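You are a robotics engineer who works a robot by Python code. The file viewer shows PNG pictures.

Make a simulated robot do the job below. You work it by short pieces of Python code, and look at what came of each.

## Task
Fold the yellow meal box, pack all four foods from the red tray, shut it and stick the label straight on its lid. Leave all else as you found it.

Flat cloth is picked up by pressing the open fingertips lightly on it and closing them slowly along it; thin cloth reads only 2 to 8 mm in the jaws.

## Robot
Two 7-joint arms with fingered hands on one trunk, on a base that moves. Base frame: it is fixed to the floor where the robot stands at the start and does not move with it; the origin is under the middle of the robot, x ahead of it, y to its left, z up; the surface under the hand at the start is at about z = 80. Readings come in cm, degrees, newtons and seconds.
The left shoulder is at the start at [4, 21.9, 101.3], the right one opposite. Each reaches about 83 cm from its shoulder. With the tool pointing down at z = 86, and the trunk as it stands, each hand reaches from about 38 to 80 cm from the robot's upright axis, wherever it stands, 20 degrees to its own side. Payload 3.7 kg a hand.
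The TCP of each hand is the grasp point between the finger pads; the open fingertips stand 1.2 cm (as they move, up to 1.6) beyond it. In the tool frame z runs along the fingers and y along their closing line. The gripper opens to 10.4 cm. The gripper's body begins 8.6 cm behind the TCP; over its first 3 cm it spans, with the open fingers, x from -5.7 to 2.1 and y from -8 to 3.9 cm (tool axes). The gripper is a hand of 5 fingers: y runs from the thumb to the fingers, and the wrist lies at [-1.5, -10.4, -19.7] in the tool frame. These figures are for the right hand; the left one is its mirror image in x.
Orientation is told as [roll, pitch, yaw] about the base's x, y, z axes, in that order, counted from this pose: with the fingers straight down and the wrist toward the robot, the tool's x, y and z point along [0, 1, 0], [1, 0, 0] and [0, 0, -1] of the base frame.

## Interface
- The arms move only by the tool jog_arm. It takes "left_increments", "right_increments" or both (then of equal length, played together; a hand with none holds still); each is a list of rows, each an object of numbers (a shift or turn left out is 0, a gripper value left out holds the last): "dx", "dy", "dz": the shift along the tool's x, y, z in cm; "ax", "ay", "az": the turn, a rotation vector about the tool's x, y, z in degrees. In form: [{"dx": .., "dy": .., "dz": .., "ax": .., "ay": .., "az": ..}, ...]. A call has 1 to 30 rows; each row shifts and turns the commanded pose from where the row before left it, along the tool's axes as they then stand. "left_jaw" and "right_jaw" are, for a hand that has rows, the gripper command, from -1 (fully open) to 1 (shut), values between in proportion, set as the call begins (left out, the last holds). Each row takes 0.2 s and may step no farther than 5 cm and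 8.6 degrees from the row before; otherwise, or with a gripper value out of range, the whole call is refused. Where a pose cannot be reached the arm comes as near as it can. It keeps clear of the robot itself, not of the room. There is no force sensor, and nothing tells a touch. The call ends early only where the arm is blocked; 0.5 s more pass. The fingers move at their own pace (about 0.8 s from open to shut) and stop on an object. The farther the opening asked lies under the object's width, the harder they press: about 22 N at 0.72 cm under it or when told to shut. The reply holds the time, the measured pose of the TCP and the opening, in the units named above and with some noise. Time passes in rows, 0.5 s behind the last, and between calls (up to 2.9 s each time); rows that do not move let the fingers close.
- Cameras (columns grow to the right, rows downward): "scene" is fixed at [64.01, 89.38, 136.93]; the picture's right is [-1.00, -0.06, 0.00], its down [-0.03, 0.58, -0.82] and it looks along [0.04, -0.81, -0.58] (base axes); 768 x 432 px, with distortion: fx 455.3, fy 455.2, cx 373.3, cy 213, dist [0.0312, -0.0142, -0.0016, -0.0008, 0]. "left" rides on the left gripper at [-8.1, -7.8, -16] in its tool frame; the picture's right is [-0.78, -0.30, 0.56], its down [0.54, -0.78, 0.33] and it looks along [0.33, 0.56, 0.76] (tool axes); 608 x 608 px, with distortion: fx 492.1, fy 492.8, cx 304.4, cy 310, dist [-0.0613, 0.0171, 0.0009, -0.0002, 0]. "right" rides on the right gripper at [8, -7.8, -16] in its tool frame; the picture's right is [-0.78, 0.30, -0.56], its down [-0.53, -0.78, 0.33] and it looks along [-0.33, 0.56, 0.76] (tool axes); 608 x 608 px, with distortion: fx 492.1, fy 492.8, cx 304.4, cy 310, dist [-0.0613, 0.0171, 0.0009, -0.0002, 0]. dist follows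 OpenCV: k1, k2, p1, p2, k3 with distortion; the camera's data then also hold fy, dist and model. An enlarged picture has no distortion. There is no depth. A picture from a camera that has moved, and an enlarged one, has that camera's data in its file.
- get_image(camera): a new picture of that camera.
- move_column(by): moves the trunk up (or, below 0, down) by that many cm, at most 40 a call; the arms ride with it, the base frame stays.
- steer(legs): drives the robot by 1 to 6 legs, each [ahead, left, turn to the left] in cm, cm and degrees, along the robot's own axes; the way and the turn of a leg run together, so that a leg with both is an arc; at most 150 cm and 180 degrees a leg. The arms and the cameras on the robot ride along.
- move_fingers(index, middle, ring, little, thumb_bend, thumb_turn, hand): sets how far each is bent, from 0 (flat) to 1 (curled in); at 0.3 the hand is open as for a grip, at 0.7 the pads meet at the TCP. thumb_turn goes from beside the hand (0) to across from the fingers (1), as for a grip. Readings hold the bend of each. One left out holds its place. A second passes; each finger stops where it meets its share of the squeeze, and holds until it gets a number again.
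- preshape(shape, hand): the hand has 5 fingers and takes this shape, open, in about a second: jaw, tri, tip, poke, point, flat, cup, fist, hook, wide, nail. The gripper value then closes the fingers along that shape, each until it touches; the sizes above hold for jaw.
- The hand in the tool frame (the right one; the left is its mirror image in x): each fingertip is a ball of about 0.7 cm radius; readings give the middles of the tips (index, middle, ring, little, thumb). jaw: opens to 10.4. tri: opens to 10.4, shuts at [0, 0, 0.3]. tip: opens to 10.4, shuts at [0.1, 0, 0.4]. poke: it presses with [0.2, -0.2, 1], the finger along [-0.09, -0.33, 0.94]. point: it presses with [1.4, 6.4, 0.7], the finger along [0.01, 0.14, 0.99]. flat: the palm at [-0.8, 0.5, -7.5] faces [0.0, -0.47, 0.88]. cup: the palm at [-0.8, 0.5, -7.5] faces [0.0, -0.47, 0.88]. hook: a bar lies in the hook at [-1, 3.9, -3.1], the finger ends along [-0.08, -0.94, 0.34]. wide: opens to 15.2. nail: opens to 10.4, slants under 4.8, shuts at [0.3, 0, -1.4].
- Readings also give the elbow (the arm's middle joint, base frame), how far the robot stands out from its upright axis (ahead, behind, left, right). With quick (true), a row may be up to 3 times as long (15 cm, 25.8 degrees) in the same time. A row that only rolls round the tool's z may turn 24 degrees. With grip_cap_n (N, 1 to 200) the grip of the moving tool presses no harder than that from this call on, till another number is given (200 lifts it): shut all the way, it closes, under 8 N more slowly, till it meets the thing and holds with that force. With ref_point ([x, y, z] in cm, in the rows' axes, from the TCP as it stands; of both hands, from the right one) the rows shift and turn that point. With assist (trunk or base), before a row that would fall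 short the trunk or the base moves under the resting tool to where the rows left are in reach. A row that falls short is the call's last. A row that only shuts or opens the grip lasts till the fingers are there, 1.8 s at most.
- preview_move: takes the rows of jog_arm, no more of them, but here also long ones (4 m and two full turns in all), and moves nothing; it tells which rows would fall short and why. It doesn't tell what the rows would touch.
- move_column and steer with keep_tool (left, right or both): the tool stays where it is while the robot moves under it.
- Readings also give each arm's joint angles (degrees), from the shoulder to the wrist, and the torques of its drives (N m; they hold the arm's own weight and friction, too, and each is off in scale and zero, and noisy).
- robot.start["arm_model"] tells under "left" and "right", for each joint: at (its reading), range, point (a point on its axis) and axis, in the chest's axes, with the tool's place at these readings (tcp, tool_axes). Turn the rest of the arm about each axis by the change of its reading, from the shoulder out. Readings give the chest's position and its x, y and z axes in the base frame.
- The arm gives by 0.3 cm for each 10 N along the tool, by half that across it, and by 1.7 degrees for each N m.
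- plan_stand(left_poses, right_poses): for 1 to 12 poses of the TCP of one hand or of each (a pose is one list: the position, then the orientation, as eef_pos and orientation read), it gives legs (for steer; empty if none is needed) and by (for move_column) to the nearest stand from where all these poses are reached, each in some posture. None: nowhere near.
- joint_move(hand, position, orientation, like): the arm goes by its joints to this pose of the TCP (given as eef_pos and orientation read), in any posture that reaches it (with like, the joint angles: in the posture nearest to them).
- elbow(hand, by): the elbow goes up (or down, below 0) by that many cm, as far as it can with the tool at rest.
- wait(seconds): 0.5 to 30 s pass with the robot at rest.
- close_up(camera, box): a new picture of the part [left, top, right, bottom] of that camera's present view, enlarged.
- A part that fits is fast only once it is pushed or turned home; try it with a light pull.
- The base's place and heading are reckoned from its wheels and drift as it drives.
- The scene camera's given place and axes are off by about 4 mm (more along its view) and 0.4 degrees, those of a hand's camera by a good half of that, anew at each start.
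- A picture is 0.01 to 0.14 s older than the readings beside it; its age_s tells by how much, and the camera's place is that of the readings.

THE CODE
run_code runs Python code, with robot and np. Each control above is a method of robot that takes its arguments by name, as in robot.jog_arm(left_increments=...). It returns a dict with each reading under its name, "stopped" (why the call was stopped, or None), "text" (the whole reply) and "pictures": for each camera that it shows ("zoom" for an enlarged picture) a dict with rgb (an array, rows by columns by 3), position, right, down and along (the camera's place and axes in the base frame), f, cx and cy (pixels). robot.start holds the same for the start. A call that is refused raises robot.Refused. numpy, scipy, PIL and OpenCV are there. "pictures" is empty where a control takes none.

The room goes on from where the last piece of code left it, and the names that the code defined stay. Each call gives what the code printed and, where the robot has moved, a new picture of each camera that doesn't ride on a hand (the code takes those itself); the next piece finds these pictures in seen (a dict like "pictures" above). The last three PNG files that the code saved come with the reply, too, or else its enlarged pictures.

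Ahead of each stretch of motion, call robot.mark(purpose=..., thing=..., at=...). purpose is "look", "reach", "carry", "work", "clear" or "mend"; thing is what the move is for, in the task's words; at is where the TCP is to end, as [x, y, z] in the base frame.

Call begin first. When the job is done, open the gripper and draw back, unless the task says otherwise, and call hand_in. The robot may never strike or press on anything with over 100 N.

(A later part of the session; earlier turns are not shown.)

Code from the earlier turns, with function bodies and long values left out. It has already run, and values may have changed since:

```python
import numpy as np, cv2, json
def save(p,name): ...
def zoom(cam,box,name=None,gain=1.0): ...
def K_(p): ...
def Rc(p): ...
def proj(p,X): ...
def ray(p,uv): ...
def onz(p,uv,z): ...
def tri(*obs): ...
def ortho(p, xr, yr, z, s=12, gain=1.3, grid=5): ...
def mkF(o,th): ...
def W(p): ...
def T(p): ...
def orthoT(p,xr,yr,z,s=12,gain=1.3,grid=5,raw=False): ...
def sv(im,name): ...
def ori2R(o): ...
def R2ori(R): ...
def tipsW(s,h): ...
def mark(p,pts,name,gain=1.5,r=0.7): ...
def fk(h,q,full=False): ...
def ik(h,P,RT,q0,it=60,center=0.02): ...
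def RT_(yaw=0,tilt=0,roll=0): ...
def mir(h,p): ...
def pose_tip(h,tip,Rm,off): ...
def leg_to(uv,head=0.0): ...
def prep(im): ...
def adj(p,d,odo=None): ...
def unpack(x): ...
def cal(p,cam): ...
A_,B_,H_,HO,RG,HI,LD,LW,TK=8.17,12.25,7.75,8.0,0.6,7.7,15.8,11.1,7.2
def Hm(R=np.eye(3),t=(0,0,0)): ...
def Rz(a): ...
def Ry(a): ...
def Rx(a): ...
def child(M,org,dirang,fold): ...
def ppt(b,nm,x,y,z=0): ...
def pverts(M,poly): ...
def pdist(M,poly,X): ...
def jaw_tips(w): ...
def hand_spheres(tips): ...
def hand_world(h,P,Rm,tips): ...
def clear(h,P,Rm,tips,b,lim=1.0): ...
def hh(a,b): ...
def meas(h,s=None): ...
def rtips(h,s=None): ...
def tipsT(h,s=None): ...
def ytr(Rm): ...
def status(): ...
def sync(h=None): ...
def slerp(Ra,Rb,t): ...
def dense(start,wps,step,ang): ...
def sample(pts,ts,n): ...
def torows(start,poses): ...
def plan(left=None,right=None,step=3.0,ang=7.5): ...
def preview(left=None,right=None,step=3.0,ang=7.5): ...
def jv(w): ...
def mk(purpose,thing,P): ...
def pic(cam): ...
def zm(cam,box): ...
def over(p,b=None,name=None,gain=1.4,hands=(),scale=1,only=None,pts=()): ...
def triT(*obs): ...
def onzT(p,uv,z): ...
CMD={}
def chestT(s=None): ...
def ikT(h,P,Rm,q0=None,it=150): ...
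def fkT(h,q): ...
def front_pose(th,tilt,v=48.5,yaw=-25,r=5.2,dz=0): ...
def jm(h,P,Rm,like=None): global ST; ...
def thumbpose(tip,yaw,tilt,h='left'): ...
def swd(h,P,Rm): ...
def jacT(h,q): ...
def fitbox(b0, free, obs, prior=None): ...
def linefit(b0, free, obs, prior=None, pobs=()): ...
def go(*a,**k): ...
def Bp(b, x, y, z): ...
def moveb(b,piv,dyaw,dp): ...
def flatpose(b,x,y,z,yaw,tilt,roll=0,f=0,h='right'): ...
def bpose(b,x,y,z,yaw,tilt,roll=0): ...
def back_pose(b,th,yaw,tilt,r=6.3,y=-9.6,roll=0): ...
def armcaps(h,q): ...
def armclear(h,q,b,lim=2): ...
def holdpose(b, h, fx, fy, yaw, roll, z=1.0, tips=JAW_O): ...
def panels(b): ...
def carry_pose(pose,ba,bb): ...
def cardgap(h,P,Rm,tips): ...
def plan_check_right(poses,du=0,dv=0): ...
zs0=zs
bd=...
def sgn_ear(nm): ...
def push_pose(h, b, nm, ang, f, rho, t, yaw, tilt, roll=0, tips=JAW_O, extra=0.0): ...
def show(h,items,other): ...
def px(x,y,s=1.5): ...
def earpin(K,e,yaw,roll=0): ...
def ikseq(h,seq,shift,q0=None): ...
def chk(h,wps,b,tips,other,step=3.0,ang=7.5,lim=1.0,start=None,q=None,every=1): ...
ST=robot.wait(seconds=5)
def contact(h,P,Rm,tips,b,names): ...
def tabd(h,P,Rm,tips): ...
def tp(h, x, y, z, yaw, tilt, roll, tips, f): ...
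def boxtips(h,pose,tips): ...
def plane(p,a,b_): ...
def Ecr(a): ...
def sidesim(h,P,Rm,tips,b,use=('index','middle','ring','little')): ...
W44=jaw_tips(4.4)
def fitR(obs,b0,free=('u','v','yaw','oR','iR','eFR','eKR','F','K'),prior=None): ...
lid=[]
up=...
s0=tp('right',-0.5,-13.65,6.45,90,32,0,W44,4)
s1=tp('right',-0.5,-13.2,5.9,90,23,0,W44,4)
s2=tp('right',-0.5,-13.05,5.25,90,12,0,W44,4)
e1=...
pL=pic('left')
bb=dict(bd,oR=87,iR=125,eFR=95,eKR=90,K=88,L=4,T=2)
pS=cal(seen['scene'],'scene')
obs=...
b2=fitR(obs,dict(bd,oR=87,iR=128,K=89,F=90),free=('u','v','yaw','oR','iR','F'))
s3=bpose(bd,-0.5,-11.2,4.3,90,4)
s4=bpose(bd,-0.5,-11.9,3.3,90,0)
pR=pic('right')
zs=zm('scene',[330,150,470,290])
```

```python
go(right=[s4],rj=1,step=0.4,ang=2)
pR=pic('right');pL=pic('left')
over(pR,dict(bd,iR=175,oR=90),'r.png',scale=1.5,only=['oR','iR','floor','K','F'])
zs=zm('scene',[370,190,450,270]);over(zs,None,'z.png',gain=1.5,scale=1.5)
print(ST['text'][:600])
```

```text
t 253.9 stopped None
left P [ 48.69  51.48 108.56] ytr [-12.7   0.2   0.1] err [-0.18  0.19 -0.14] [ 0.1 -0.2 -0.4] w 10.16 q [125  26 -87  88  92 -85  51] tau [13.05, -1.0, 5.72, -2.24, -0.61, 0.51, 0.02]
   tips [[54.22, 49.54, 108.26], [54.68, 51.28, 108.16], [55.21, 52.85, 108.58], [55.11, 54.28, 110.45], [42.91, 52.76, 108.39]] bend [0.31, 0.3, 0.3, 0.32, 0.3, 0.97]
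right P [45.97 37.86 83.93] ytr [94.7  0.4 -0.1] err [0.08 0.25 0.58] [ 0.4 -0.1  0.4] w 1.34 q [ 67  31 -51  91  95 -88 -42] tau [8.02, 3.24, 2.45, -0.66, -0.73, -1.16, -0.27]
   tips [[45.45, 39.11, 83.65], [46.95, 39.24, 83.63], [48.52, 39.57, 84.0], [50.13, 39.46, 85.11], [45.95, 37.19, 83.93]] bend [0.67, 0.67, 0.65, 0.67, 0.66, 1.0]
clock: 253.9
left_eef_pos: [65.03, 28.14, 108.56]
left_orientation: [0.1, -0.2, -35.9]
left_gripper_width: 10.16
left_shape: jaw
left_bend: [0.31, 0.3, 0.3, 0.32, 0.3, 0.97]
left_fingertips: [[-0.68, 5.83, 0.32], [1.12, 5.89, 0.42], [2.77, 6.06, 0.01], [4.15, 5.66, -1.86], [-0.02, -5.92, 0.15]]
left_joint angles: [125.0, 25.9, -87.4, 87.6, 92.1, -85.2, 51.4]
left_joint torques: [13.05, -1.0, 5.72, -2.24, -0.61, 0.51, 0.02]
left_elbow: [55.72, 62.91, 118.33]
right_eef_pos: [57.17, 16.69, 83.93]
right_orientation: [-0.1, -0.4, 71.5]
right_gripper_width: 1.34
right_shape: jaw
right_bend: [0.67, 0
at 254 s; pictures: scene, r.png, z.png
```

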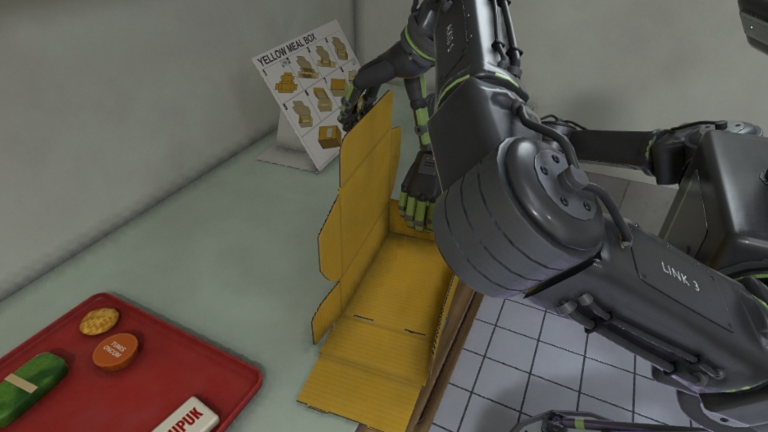

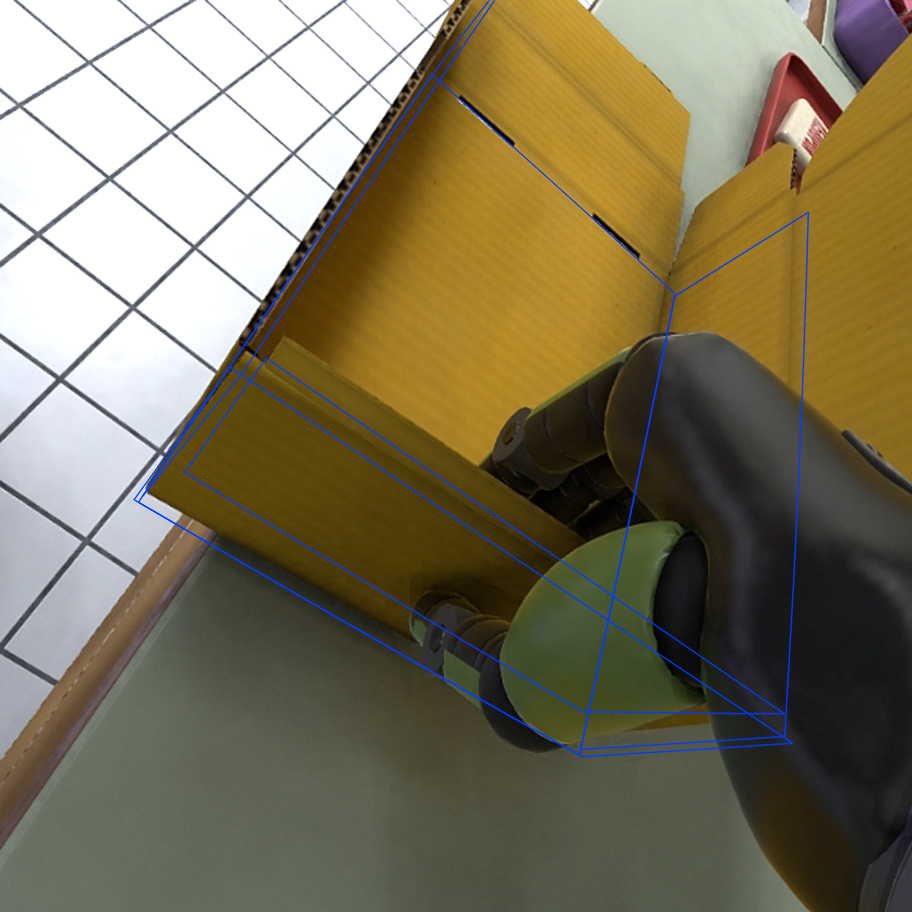

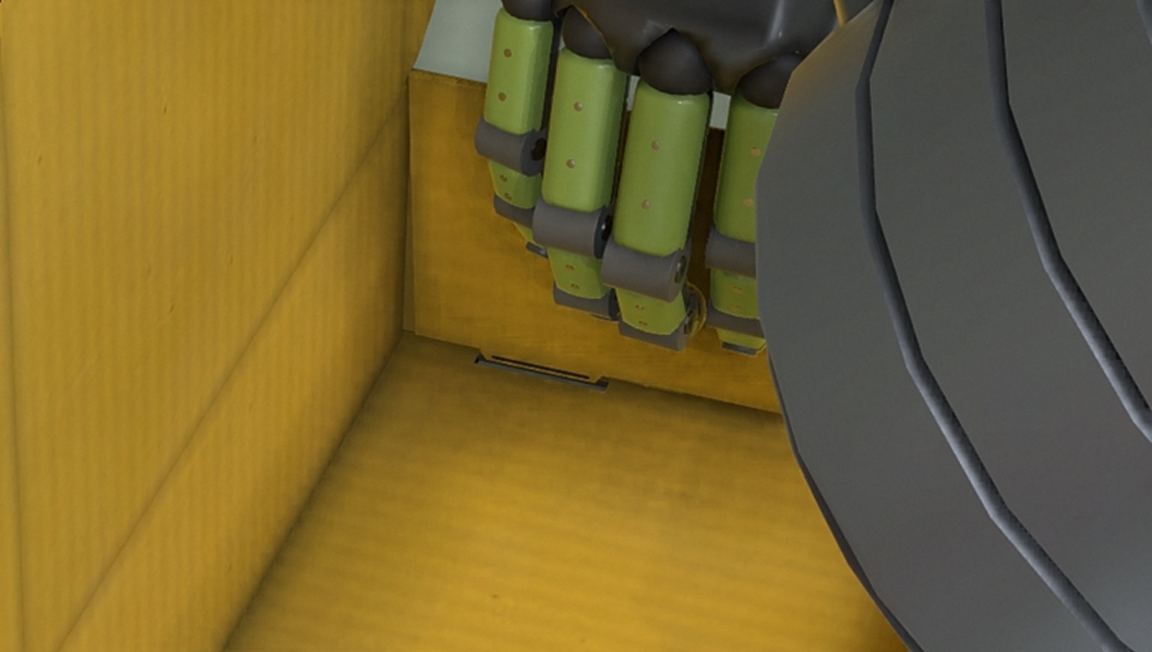

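```python
zs=zm('scene',[392,222,432,250]);over(zs,None,'z.png',gain=1.8,scale=1.2)
over(pL,None,'l.png',scale=1.5)
print([k for k in ST.keys()])
print(ST['text'][600:])
```

```text
['stopped', 'text', 'clock', 'left_eef_pos', 'left_orientation', 'left_gripper_width', 'left_shape', 'left_bend', 'left_fingertips', 'left_joint angles', 'left_joint torques', 'left_elbow', 'right_eef_pos', 'right_orientation', 'right_gripper_width', 'right_shape', 'right_bend', 'right_fingertips', 'right_joint angles', 'right_joint torques', 'right_elbow', "right joints allow a turn about the tool's z of", 'trunk travel left (down, up)', 'robot x, y, heading', 'stands out', 'chest position', 'chest axes', 'pictures']
.67, 0.65, 0.67, 0.66, 1.0]
right_fingertips: [[0.42, 1.28, 0.29], [-1.09, 1.29, 0.31], [-2.68, 1.49, -0.05], [-4.28, 1.26, -1.16], [0.08, -0.67, 0.0]]
right_joint angles: [67.2, 31.3, -51.1, 90.6, 95.1, -87.7, -41.5]
right_joint torques: [8.02, 3.24, 2.45, -0.66, -0.73, -1.16, -0.27]
right_elbow: [29.99, -3.63, 91.35]
right joints allow a turn about the tool's z of: [220.0, -130.0]
trunk travel left (down, up): [-25.1, 22.0]
robot x, y, heading: [16.96, 42.46, -23.4]
stands out: [57.9, 41.9, 40.6, 44.9]
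chest position: [16.79, 42.96, 101.35]
chest axes: [[0.9193, -0.3937, -0.0009], [0.3937, 0.9193, -0.0005], [0.001, 0.0001, 1.0]]
at 254 s; pictures: z.png, l.png
```

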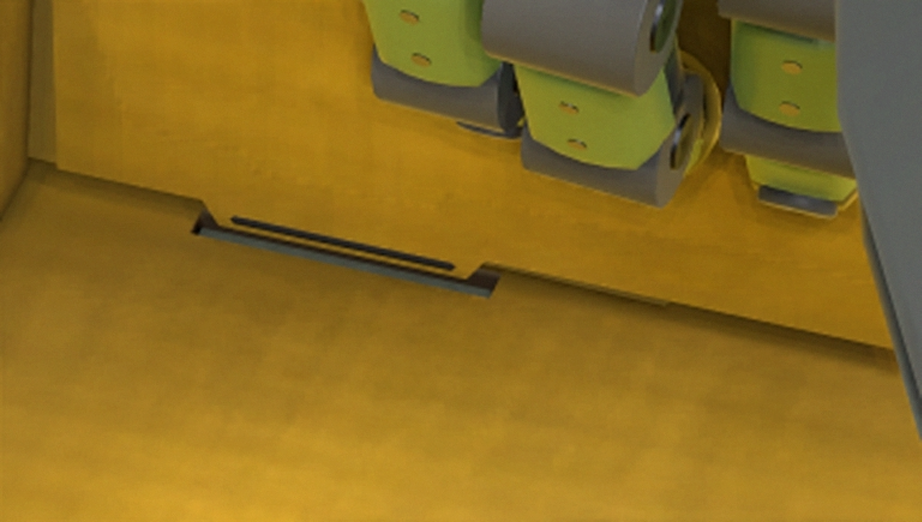

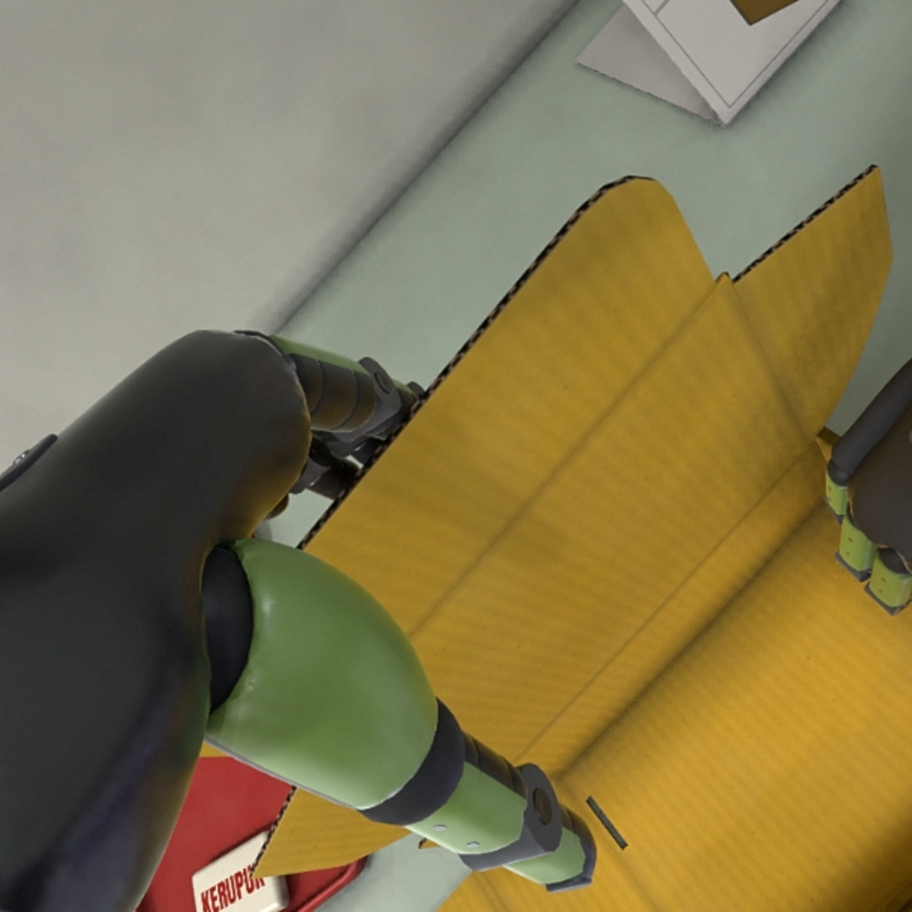

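```python
Pc,Rc=CMD['right']
mk('work','yellow meal box: right inner wall',Pc+[0,0,-0.6])
go(right=[(Pc+[0,0,-0.55],Rc,0.2)],quiet=True)
print(meas('right')[0]-CMD['right'][0],ST['right_gripper_width'])
zs0=zm('scene',[392,222,432,250])
mk('clear','yellow meal box: right side wall',Pc+[0,0.3,1.5])
go(right=[(Pc+[0,0.2,0.5],Rc,0.5)],rj=jv(4))
zs=zm('scene',[392,222,432,250])
over(zs0,None,'z0.png',gain=1.8);over(zs,None,'z.png',gain=1.8)
pR=pic('right');over(pR,None,'r.png',scale=1.5)
```

```text
[-0.06  0.46  0.99] 1.33
Traceback (most recent call last):
  File "code132", line 5, in <module>
    zs0=zm('scene',[392,222,432,250])
  File "code14", line 34, in cal
    def cal(p,cam): return adj(p,CAL[cam],CAL['odo'] if cam=='scene' else None)
                           ~~~^^^^^^^^^^^^^^^^^^^^^^^^^^^^^^^^^^^^^^^^^^^^^^^^^
  File "code14", line 6, in adj
    q=dict(p); M=Rc(p)
                 ~~^^^
TypeError: 'numpy.ndarray' object is not callable
at 255 s; pictures: scene, 366_zoom.png
```

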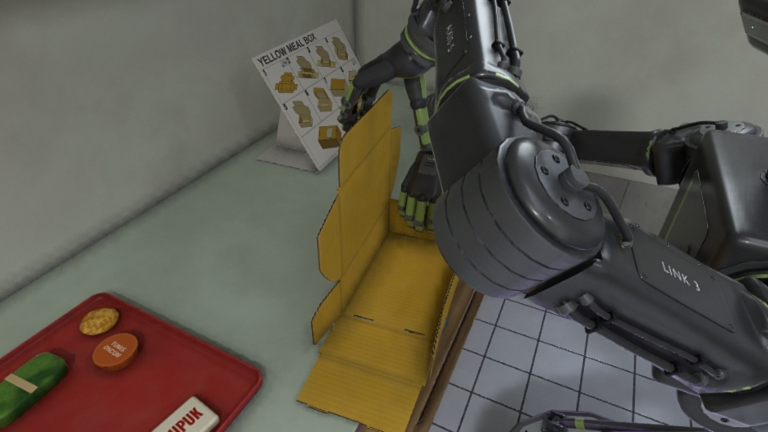

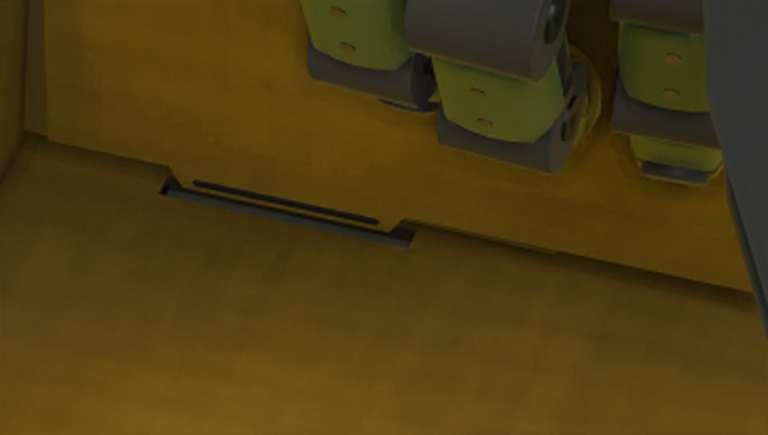

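```python
Rcmd=Rc
import linecache
L5=linecache.getlines('code5');i=[k for k,l in enumerate(L5) if l.startswith('def Rc(')][0];j=i+1
while L5[j].startswith(' '): j+=1
src=''.join(L5[i:j]);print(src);exec(src,globals())
import types
FUN={k:v for k,v in globals().items() if isinstance(v,types.FunctionType)}
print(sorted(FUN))
mk('clear','yellow meal box: right side wall',Pc+[0,0.3,0.5])
go(right=[(Pc+[0,0.3,0.5],Rcmd,0.5)],rj=jv(4))
zs=zm('scene',[392,222,432,250]);over(zs,None,'z.png',gain=1.8)
pR=pic('right');over(pR,None,'r.png',scale=1.5)
```

```text
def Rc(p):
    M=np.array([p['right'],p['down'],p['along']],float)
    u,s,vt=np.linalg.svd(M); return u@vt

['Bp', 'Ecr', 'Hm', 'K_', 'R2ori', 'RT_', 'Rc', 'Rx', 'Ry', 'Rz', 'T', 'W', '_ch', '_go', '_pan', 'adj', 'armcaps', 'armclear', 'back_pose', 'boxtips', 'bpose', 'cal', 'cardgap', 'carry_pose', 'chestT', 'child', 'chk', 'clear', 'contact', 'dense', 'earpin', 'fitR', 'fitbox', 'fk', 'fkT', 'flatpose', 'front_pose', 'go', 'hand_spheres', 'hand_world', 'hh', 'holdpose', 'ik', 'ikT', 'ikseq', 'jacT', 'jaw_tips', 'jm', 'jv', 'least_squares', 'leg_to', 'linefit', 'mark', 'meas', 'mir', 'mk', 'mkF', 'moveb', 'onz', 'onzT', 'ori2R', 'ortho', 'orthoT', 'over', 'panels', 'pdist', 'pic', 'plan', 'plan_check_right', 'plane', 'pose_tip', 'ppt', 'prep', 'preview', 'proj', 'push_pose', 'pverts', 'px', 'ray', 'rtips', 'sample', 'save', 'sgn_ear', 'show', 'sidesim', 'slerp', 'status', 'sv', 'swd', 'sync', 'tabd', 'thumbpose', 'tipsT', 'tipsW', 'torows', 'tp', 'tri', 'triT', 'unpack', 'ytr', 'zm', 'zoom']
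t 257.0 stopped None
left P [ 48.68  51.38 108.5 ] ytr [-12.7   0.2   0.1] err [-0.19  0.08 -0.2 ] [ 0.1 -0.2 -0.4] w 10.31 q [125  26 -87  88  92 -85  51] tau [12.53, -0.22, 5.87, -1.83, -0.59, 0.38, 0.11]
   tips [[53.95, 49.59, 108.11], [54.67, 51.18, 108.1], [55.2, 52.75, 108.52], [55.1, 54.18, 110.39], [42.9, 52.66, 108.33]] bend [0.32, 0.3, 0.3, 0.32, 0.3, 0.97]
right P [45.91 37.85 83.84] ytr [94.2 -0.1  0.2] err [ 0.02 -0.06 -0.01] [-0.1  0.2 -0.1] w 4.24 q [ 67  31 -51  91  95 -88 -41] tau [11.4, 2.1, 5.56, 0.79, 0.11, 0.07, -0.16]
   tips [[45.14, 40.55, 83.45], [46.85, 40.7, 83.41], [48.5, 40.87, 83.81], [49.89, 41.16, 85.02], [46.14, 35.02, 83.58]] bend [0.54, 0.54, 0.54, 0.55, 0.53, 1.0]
at 257 s; pictures: scene, z.png, r.png
```

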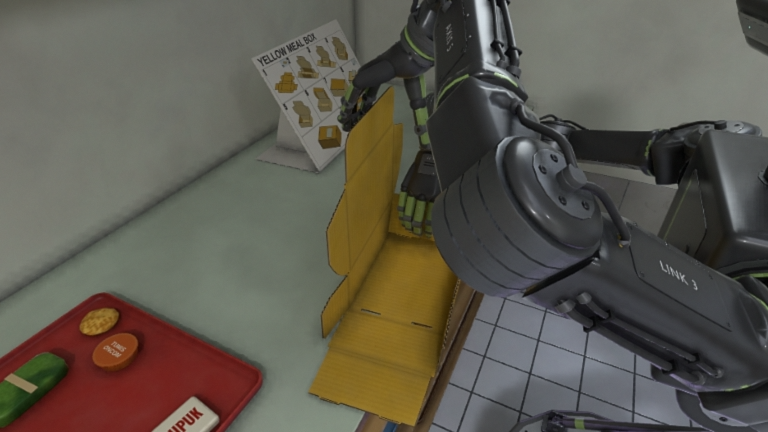

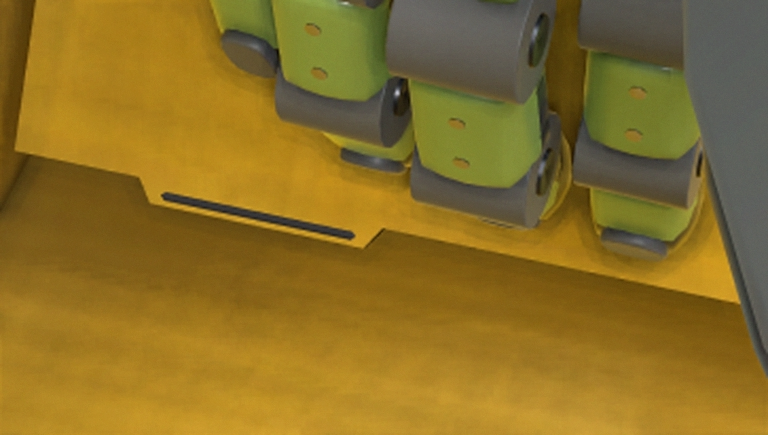

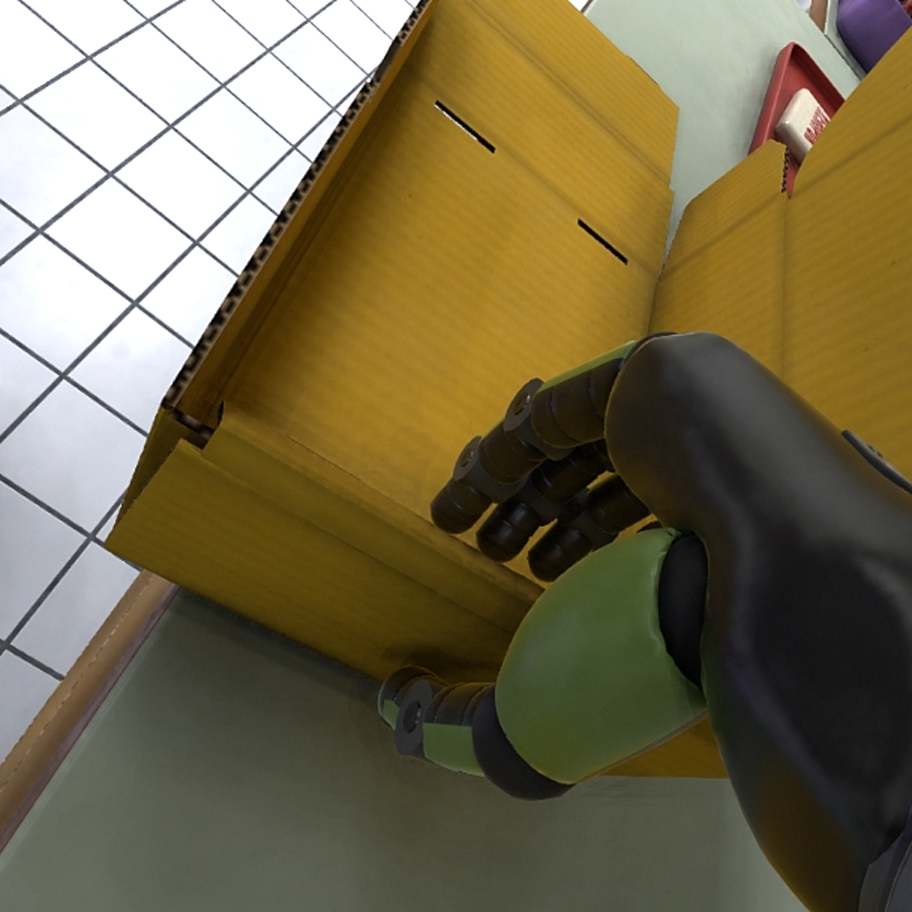

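```python
pS=cal(seen['scene'],'scene')
obs=[(pR,'oR',0,-8.3,px(106,546)),(pR,'oR',HO,-8.3,px(182,441)),(pR,'floor',-5.9,11.68,px(436,103)),(pR,'floor',-2.65,11.68,px(494,150)),(pR,'floor',2.65,11.68,px(579,221)),(pR,'floor',5.9,11.68,px(627,262)),(pR,'F',H_,12.05,px(165,404)),
 (zs,'iR',HI,7.6,(16,150)),(pS,'iL',HI,-7.6,(309,392)),(pS,'iL',HI,7.6,(416,426))]
b2=fitR(obs,dict(bd,oR=84,iR=140,K=89,F=86),free=('u','v','yaw','oR','iR','F'))
bd.update(b2)
print(boxtips('right',meas('right'),rtips('right')),boxtips('left',meas('left'),rtips('left')))
over(pR,bd,'r.png',scale=1.5,only=['oR','iR','floor','K','F','L'])
over(pS,bd,'s.png',scale=2)
```

```text
{'u': 44.95, 'v': 48.33, 'yaw': 7.28, 'oR': 88.38, 'iR': 158.55, 'F': 85.03} res cm [0.05 0.05 0.13 0.14 0.11 0.12 0.2  0.12 0.34 0.34]
   eFR 5.3 -7.25 [ -3.52 -11.87   7.78]
   eKR 5.3 7.25 [  3.   -12.05   7.44]
   oR 8.0 0 [  0.   -12.48   8.1 ]
   iR 0 0 [  0.   -11.89   8.23]
   iR 7.7 0 [ 0.   -8.87  1.14]
[[-0.8, -7.7, 3.4], [0.9, -7.8, 3.4], [2.6, -7.9, 3.8], [4.0, -7.7, 5.0], [-0.5, -13.4, 3.5]] [[9.1, 0.1, 28.1], [10.0, 1.6, 28.1], [10.7, 3.1, 28.5], [10.8, 4.5, 30.3], [-1.5, 4.6, 28.3]]
at 257 s; pictures: r.png, s.png
```

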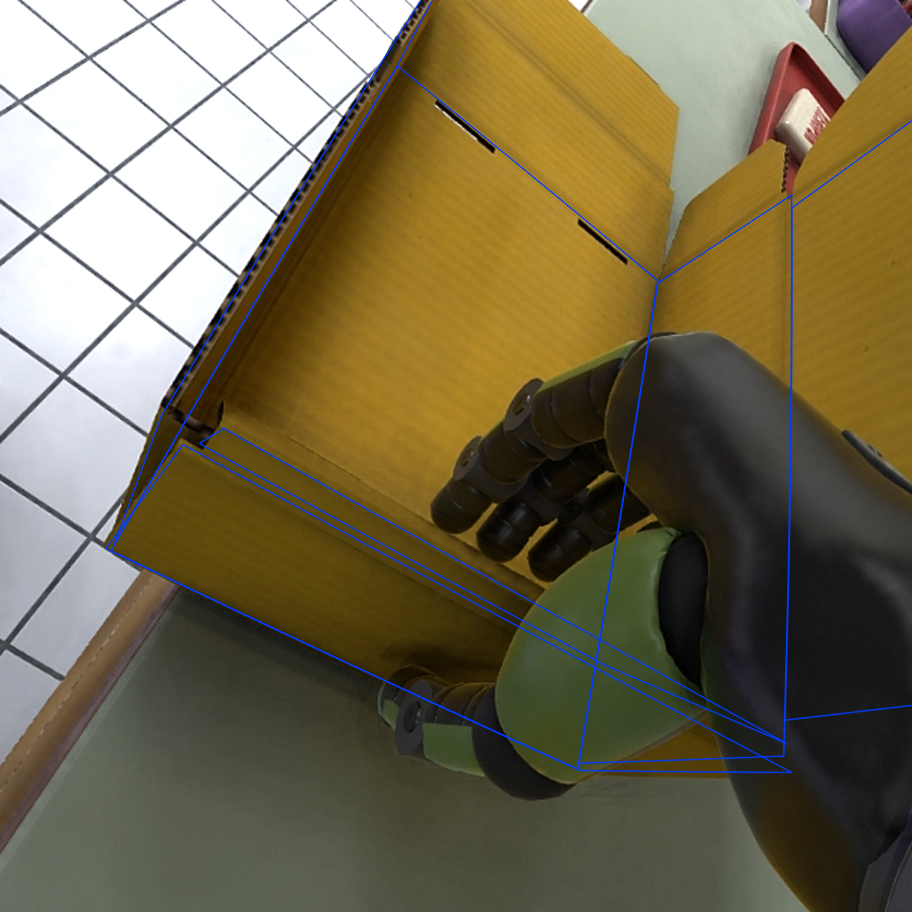

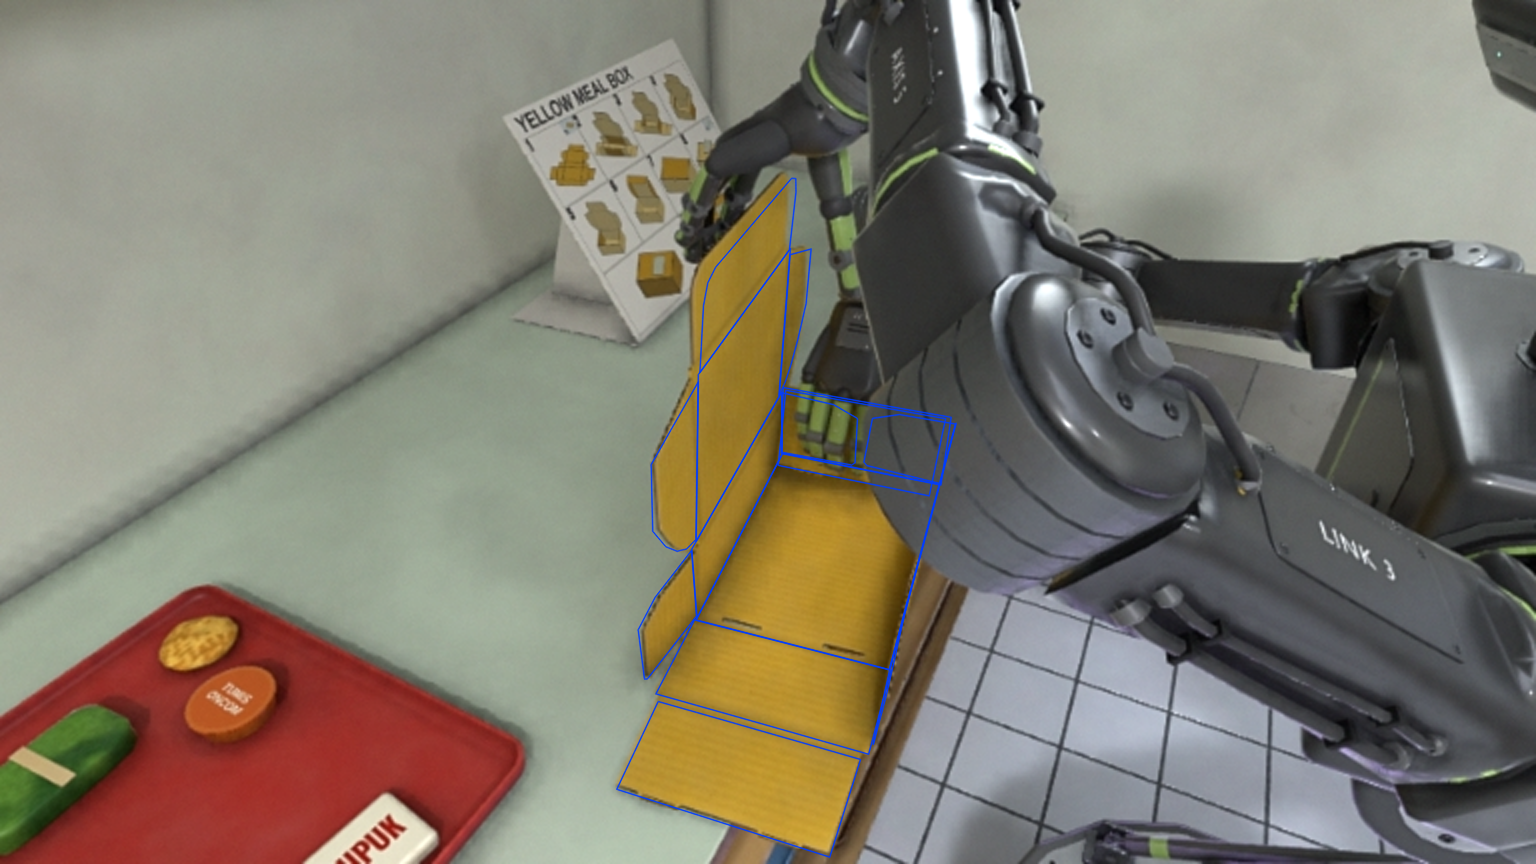

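```python
sA=bpose(bd,-0.3,-11.85,3.7,89,0)
bn=dict(bd,u=bd['u']+1.0,v=bd['v']-1.5,yaw=4.5)
sB=bpose(bn,-0.3,-11.85,3.2,89,0)
mk('mend','yellow meal box: right inner wall',sB[0])
go(right=[(*sA,0.35),(*sB,0.7)],rj=1)
pR=pic('right');pL=pic('left');pS=pic('scene')
over(pR,dict(bn,oR=90,iR=180),'r.png',scale=1.5,only=['oR','iR','floor','K','F','L'])
zs=zm('scene',[392,215,432,243]);over(zs,None,'z.png',gain=1.8)
zr=zm('right',[120,180,240,300]);over(zr,None,'zr.png',gain=2.0)
```

```text
t 259.2 stopped None
left P [ 48.68  51.38 108.5 ] ytr [-12.7   0.2   0.1] err [-0.19  0.08 -0.2 ] [ 0.1 -0.2 -0.4] w 10.23 q [125  26 -87  88  92 -85  51] tau [12.99, -0.61, 5.41, -2.05, -0.66, 0.41, 0.03]
   tips [[54.23, 49.47, 108.21], [54.67, 51.18, 108.1], [55.2, 52.75, 108.52], [55.1, 54.18, 110.39], [42.9, 52.66, 108.33]] bend [0.3, 0.3, 0.3, 0.32, 0.3, 0.97]
right P [46.61 34.97 83.2 ] ytr [93.7  0.1  0.4] err [ 0.04 -0.02 -0.05] [0.1 0.4 0.2] w 1.66 q [ 66  34 -50  89  96 -89 -44] tau [11.19, 2.04, 4.95, 0.66, 0.12, -0.08, -0.12]
   tips [[45.98, 36.19, 82.94], [47.68, 36.51, 82.93], [49.3, 36.64, 83.34], [50.86, 36.72, 84.34], [46.55, 34.34, 83.14]] bend [0.68, 0.66, 0.65, 0.66, 0.65, 1.0]
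at 259 s; pictures: scene, r.png, z.png, zr.png
```

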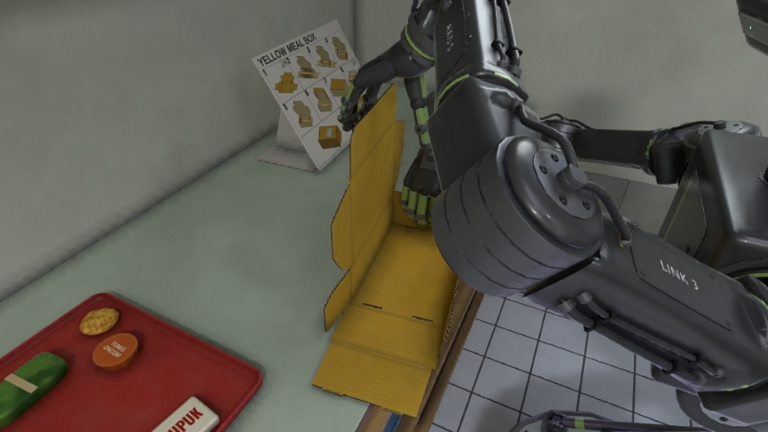

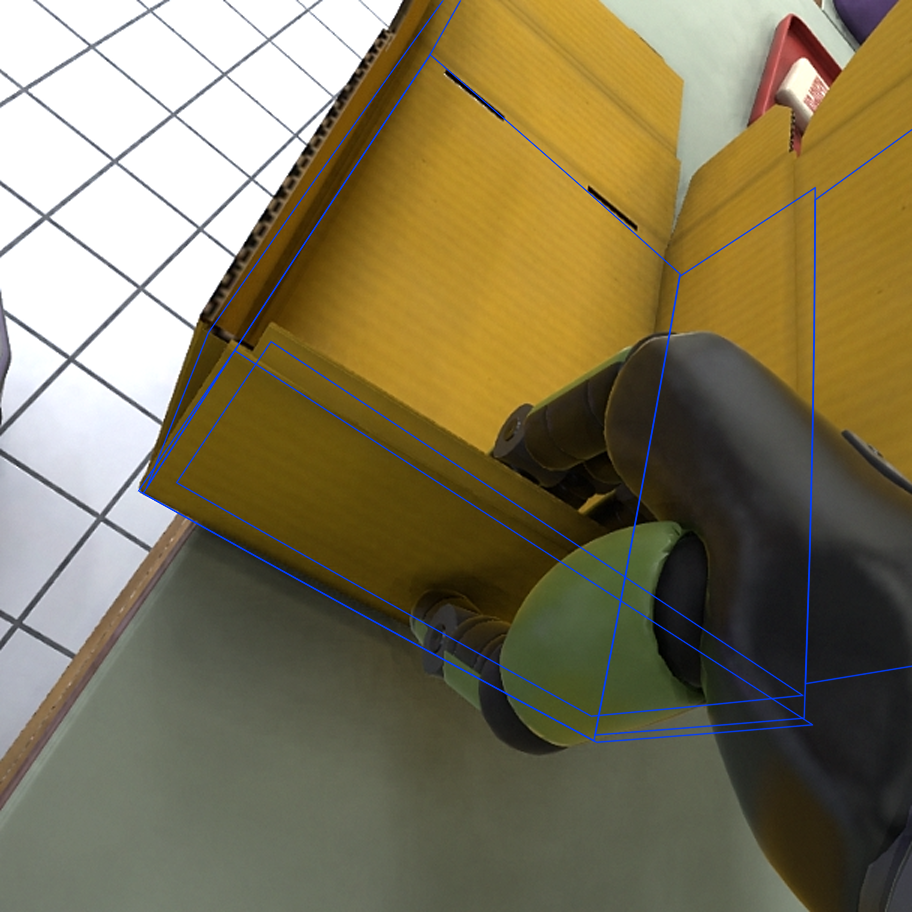

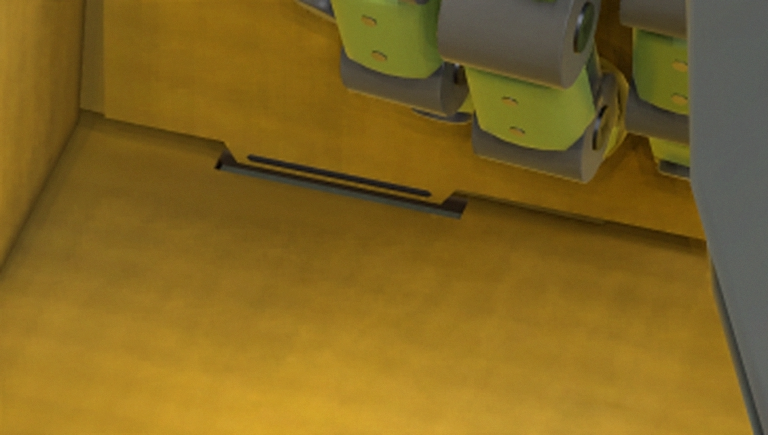

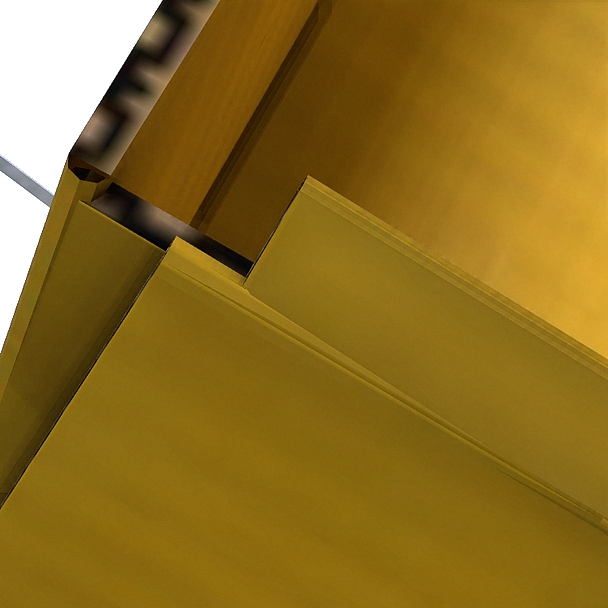

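```python
obs=[(pR,'oR',0,-8.3,px(141,489)),(pR,'oR',HO,-8.3,px(231,341)),(pR,'floor',-5.9,11.68,px(446,72)),(pR,'floor',-2.65,11.68,px(503,117)),(pR,'floor',2.65,11.68,px(589,189)),(pR,'floor',5.9,11.68,px(637,228)),(pR,'F',H_,12.05,px(203,320)),
 (zs,'floor',5.9,-11.48,(215,168)),(zs,'floor',2.65,-11.48,(461,218)),(pS,'iL',HI,-7.6,(312,384)),(pS,'iL',HI,7.6,(416,416))]
b2=fitR(obs,dict(bn,oR=90,iR=180,K=89,F=83),free=('u','v','yaw','oR','F'))
bd.update(b2)
print(boxtips('right',meas('right'),rtips('right')))
RH=('right',*meas('right'),rtips('right'))
for yaw,tilt in [(-5,8),(-15,8),(-15,15),(-25,15)]:
    p_=tp('left',-5.8,-11.7,9.1,yaw,tilt,0,W44,0)
    q=None
    for P,Rm in sample(*dense(CMD['left'],[p_],3,7.5),8): q,e=ikT('left',P,Rm,q)
    print(yaw,tilt,swd('left',*p_),np.round(q),round(e,1),hh(RH,('left',*p_,W44)),clear('left',*p_,W44,bd,2),boxtips('left',p_,W44))
```

```text
{'u': 45.24, 'v': 47.12, 'yaw': 7.23, 'oR': 91.16, 'F': 84.7} res cm [0.17 0.03 0.16 0.22 0.22 0.27 0.19 0.24 0.22 0.37 0.42]
   eFR 5.3 -7.25 [ -3.57 -11.87   7.81]
   eKR 5.3 7.25 [  3.   -12.05   7.44]
   oR 8.0 0 [  0.   -12.09   8.1 ]
   iR 0 0 [  0.   -11.49   8.09]
   iR 7.7 0 [  0.   -11.64   0.39]
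[[-0.6, -10.9, 2.9], [1.1, -10.8, 2.9], [2.7, -10.9, 3.3], [4.3, -11.0, 4.3], [-0.3, -12.9, 3.1]]
-5 8 39.0 [ 118.   -4. -100.  108.   72.  -88.  116.] 0.0 (1.0, 'palm', 'middle_m') {'F': ('thumb_tip', 1.8), 'eFR': ('index_tip', 0.6), 'oR': ('index_tip', 0.3), 'iR': ('index_tip', 0.2)} [[-5.8, -11.7, 9.1], [-5.6, -10.0, 9.1], [-5.5, -8.4, 9.5], [-5.5, -6.9, 11.0], [-11.5, -10.6, 8.4]]
-15 8 37.1 [115.   2. -98. 113.  66. -85. 107.] 0.0 (0.5, 'palm', 'ring_m') {'F': ('thumb_tip', 1.6), 'eFR': ('index_tip', 0.6), 'oR': ('index_tip', 0.3), 'iR': ('index_tip', 0.2)} [[-5.8, -11.7, 9.1], [-5.3, -10.1, 9.1], [-4.9, -8.5, 9.5], [-4.7, -7.0, 11.0], [-11.2, -9.6, 8.4]]
-15 15 35.4 [ 114.    0. -100.  117.   58.  -88.  113.] 0.0 (0.7, 'palm', 'ring_m') {'F': ('thumb_tip', 1.4), 'eFR': ('index_tip', 0.6), 'oR': ('index_tip', 0.3), 'iR': ('index_tip', 0.2)} [[-5.8, -11.7, 9.1], [-5.3, -10.1, 9.1], [-4.9, -8.5, 9.5], [-4.9, -6.9, 10.9], [-11.1, -9.7, 7.7]]
-25 15 33.7 [110.   7. -98. 121.  52. -83. 103.] 0.0 (0.2, 'palm', 'ring_m') {'F': ('thumb_tip', 0.9), 'eFR': ('index_tip', 0.6), 'oR': ('index_tip', 0.3), 'iR': ('index_tip', 0.2)} [[-5.8, -11.7, 9.1], [-5.1, -10.2, 9.1], [-4.4, -8.7, 9.5], [-4.1, -7.2, 10.9], [-10.7, -8.8, 7.7]]
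at 259 s; pictures: none, as the robot has not moved
```

```python
pr=tp('left',-6.1,-11.75,9.1,-4,9,0,W44,0)
P0,R0_=CMD['left']
way=[(P0+[1.2,0,3.8],R0_),(P0+[-4,-2,3.6],slerp(R0_,pr[1],0.25)),(pr[0]+[-2.5,2.5,11],pr[1]),(pr[0]+[-0.3,0,2.0],pr[1],2.5)]
q=chk('left',way,dict(bd,K=88,L=-5),W44,RH,step=3.5,lim=2)
mk('reach','yellow meal box: right wall top',pr[0])
go(left=way[:1],quiet=True,step=2.5)
go(left=way[1:],lj=jv(4.4),step=3.5)
pL=pic('left');pR=pic('right')
over(pL,bd,'l.png',scale=1.5,only=['oR','iR','floor','F'],pts=[pr[0]+pr[1]@mir('left',W44[0])-[0,0,0.8]])
over(pR,bd,'r.png',scale=1.5,only=['oR','iR','floor','F'],hands=['left'])
```

```text
0 [ 4.6  4.2 31.8] [-12   0   0] 49.7 [126  23 -86  79  93 -88  46] 0.0 {'T': ('ring_tip', 1.6)} {} 20.2
1 [ 2.5  3.3 32.4] [-11   1   0] 48.3 [128  23 -86  83  93 -89  52] 0.0 {} {} 19.4
2 [-0.5  2.  32.1] [-8  2  0] 46.0 [131  23 -86  90  94 -90  61] 0.0 {} {} 18.3
3 [-2.1  0.1 30. ] [-6  3  0] 44.0 [131  21 -87  95  92 -89  69] 0.0 {} {} 16.0
4 [-3.7 -1.9 28. ] [-4  5  0] 42.3 [132  19 -88 100  91 -89  78] 0.0 {} {} 14.0
5 [-5.3 -3.8 25.9] [-2  6  0] 40.9 [132  16 -89 104  90 -89  86] 0.0 {} {} 12.1
6 [-7.  -5.8 23.9] [0 7 0] 39.8 [133  12 -91 106  89 -89  94] 0.0 {} {} 10.6
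7 [-8.6 -7.8 21.8] [1 8 0] 39.1 [133   7 -92 108  88 -90 102] 0.0 {} {} 9.4
8 [-9.9 -9.6 19.8] [3 9 0] 38.7 [134   2 -93 109  88 -90 109] 0.0 {} {} 7.4
9 [ -9.4 -10.2  17.6] [3 9 0] 38.6 [132   0 -95 109  85 -88 112] 0.0 {} {} 6.3
10 [ -8.9 -10.8  15.4] [3 9 0] 38.6 [130  -1 -97 109  83 -87 114] 0.0 {} {} 4.6
11 [ -8.3 -11.4  13.2] [3 9 0] 38.8 [127  -3 -99 109  80 -87 115] 0.0 {} {} 3.3
12 [ -7.8 -12.   11. ] [3 9 0] 39.1 [ 124   -5 -101  108   77  -86  117] 0.0 {} {} 1.9
t 262.7 stopped None
left P [37.24 35.11 90.96] ytr [3.2 9.  0. ] err [-0.2  -0.02 -0.09] [ 0.  0. -0.] w 4.45 q [118  -4 -97 109  73 -92 116] tau [10.97, 3.96, 5.71, -1.63, -0.89, -0.5, 0.11]
   tips [[40.14, 34.61, 90.98], [40.09, 36.34, 91.07], [40.11, 37.99, 91.46], [39.94, 39.48, 92.59], [34.3, 34.97, 90.15]] bend [0.53, 0.53, 0.53, 0.53, 0.52, 1.0]
right P [46.51 34.83 83.31] ytr [93.7 -0.   0.4] err [-0.07 -0.16  0.06] [-0.   0.4  0.2] w 1.18 q [ 66  34 -50  89  96 -89 -44] tau [10.29, 1.99, 4.68, 0.89, 0.05, 0.23, -0.19]
   tips [[46.04, 35.87, 82.97], [47.44, 36.04, 83.08], [49.23, 36.28, 83.36], [50.81, 36.27, 84.57], [46.6, 33.95, 83.25]] bend [0.69, 0.68, 0.67, 0.68, 0.67, 1.0]
at 263 s; pictures: scene, l.png, r.png
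```

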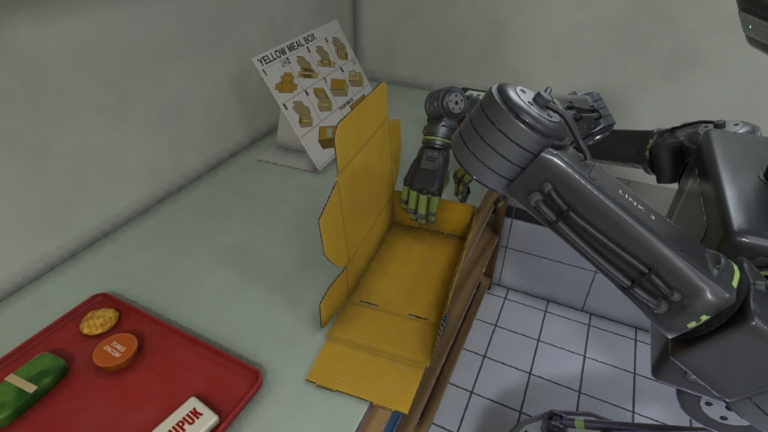

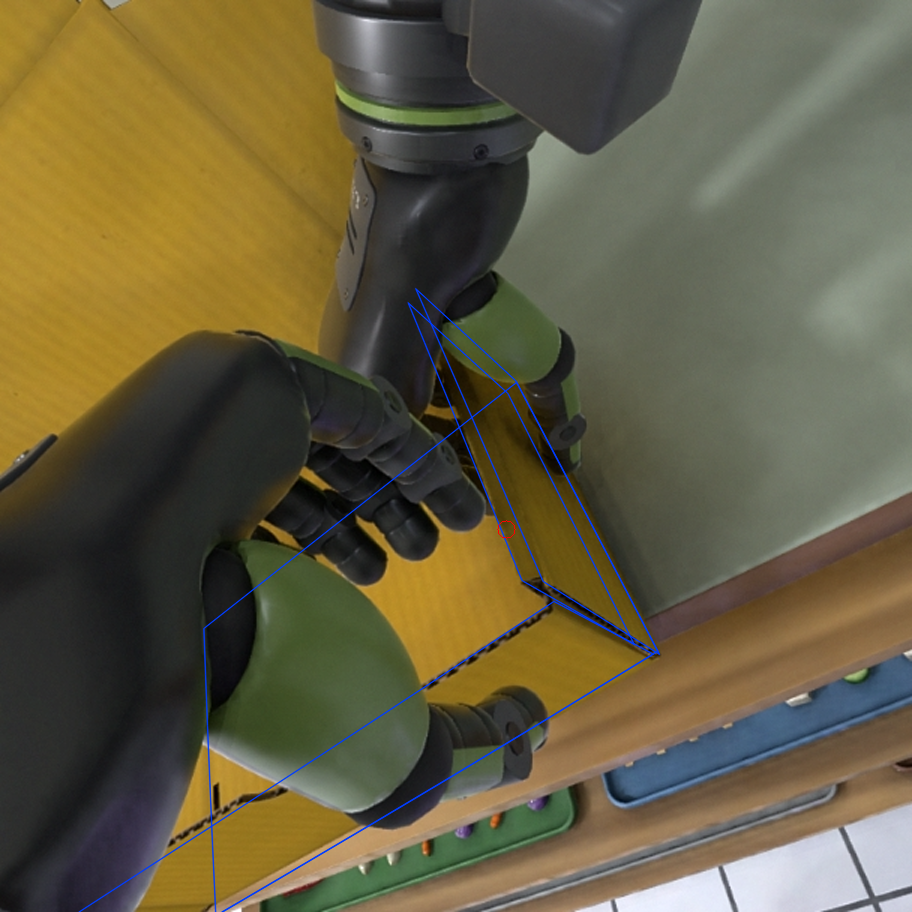

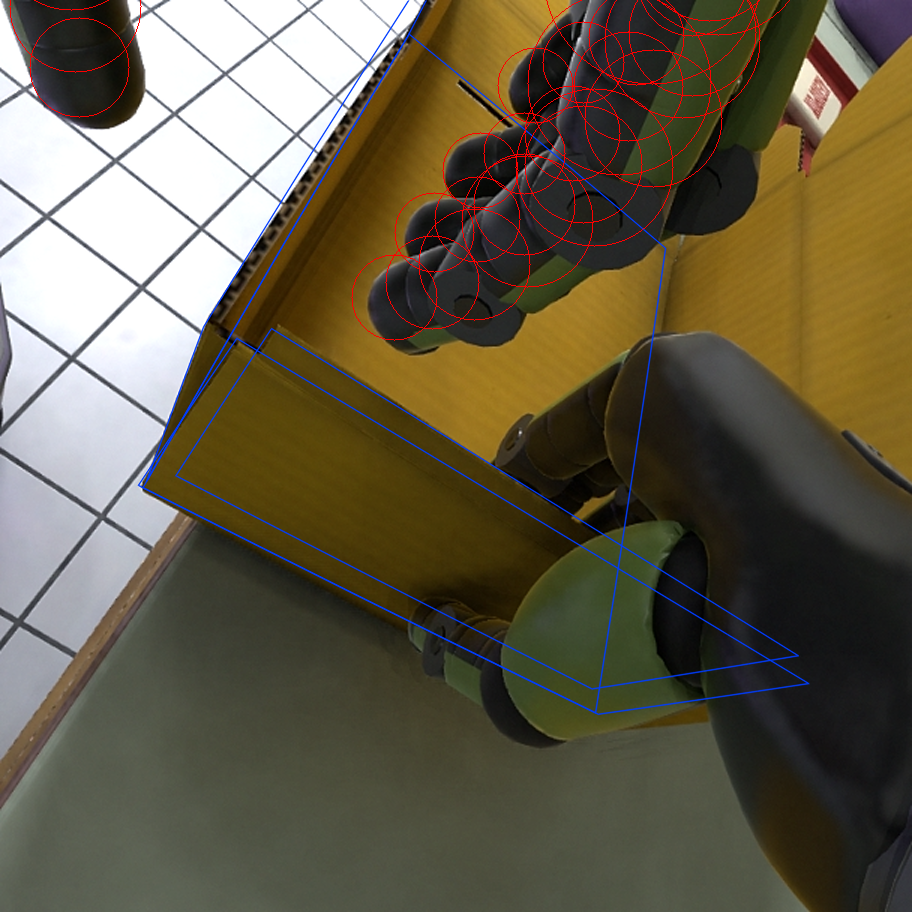

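```python
zl=zm('left',[310,330,430,450]);over(zl,None,'zl.png',gain=2.2,scale=1.5)
zr=zm('right',[120,170,260,310]);over(zr,None,'zr.png',gain=2.2,scale=1.5)
zs0=zm('scene',[395,215,475,260]);over(zs0,None,'z.png',gain=1.8,scale=1.5)
```

```text
at 263 s; pictures: zl.png, zr.png, z.png
```

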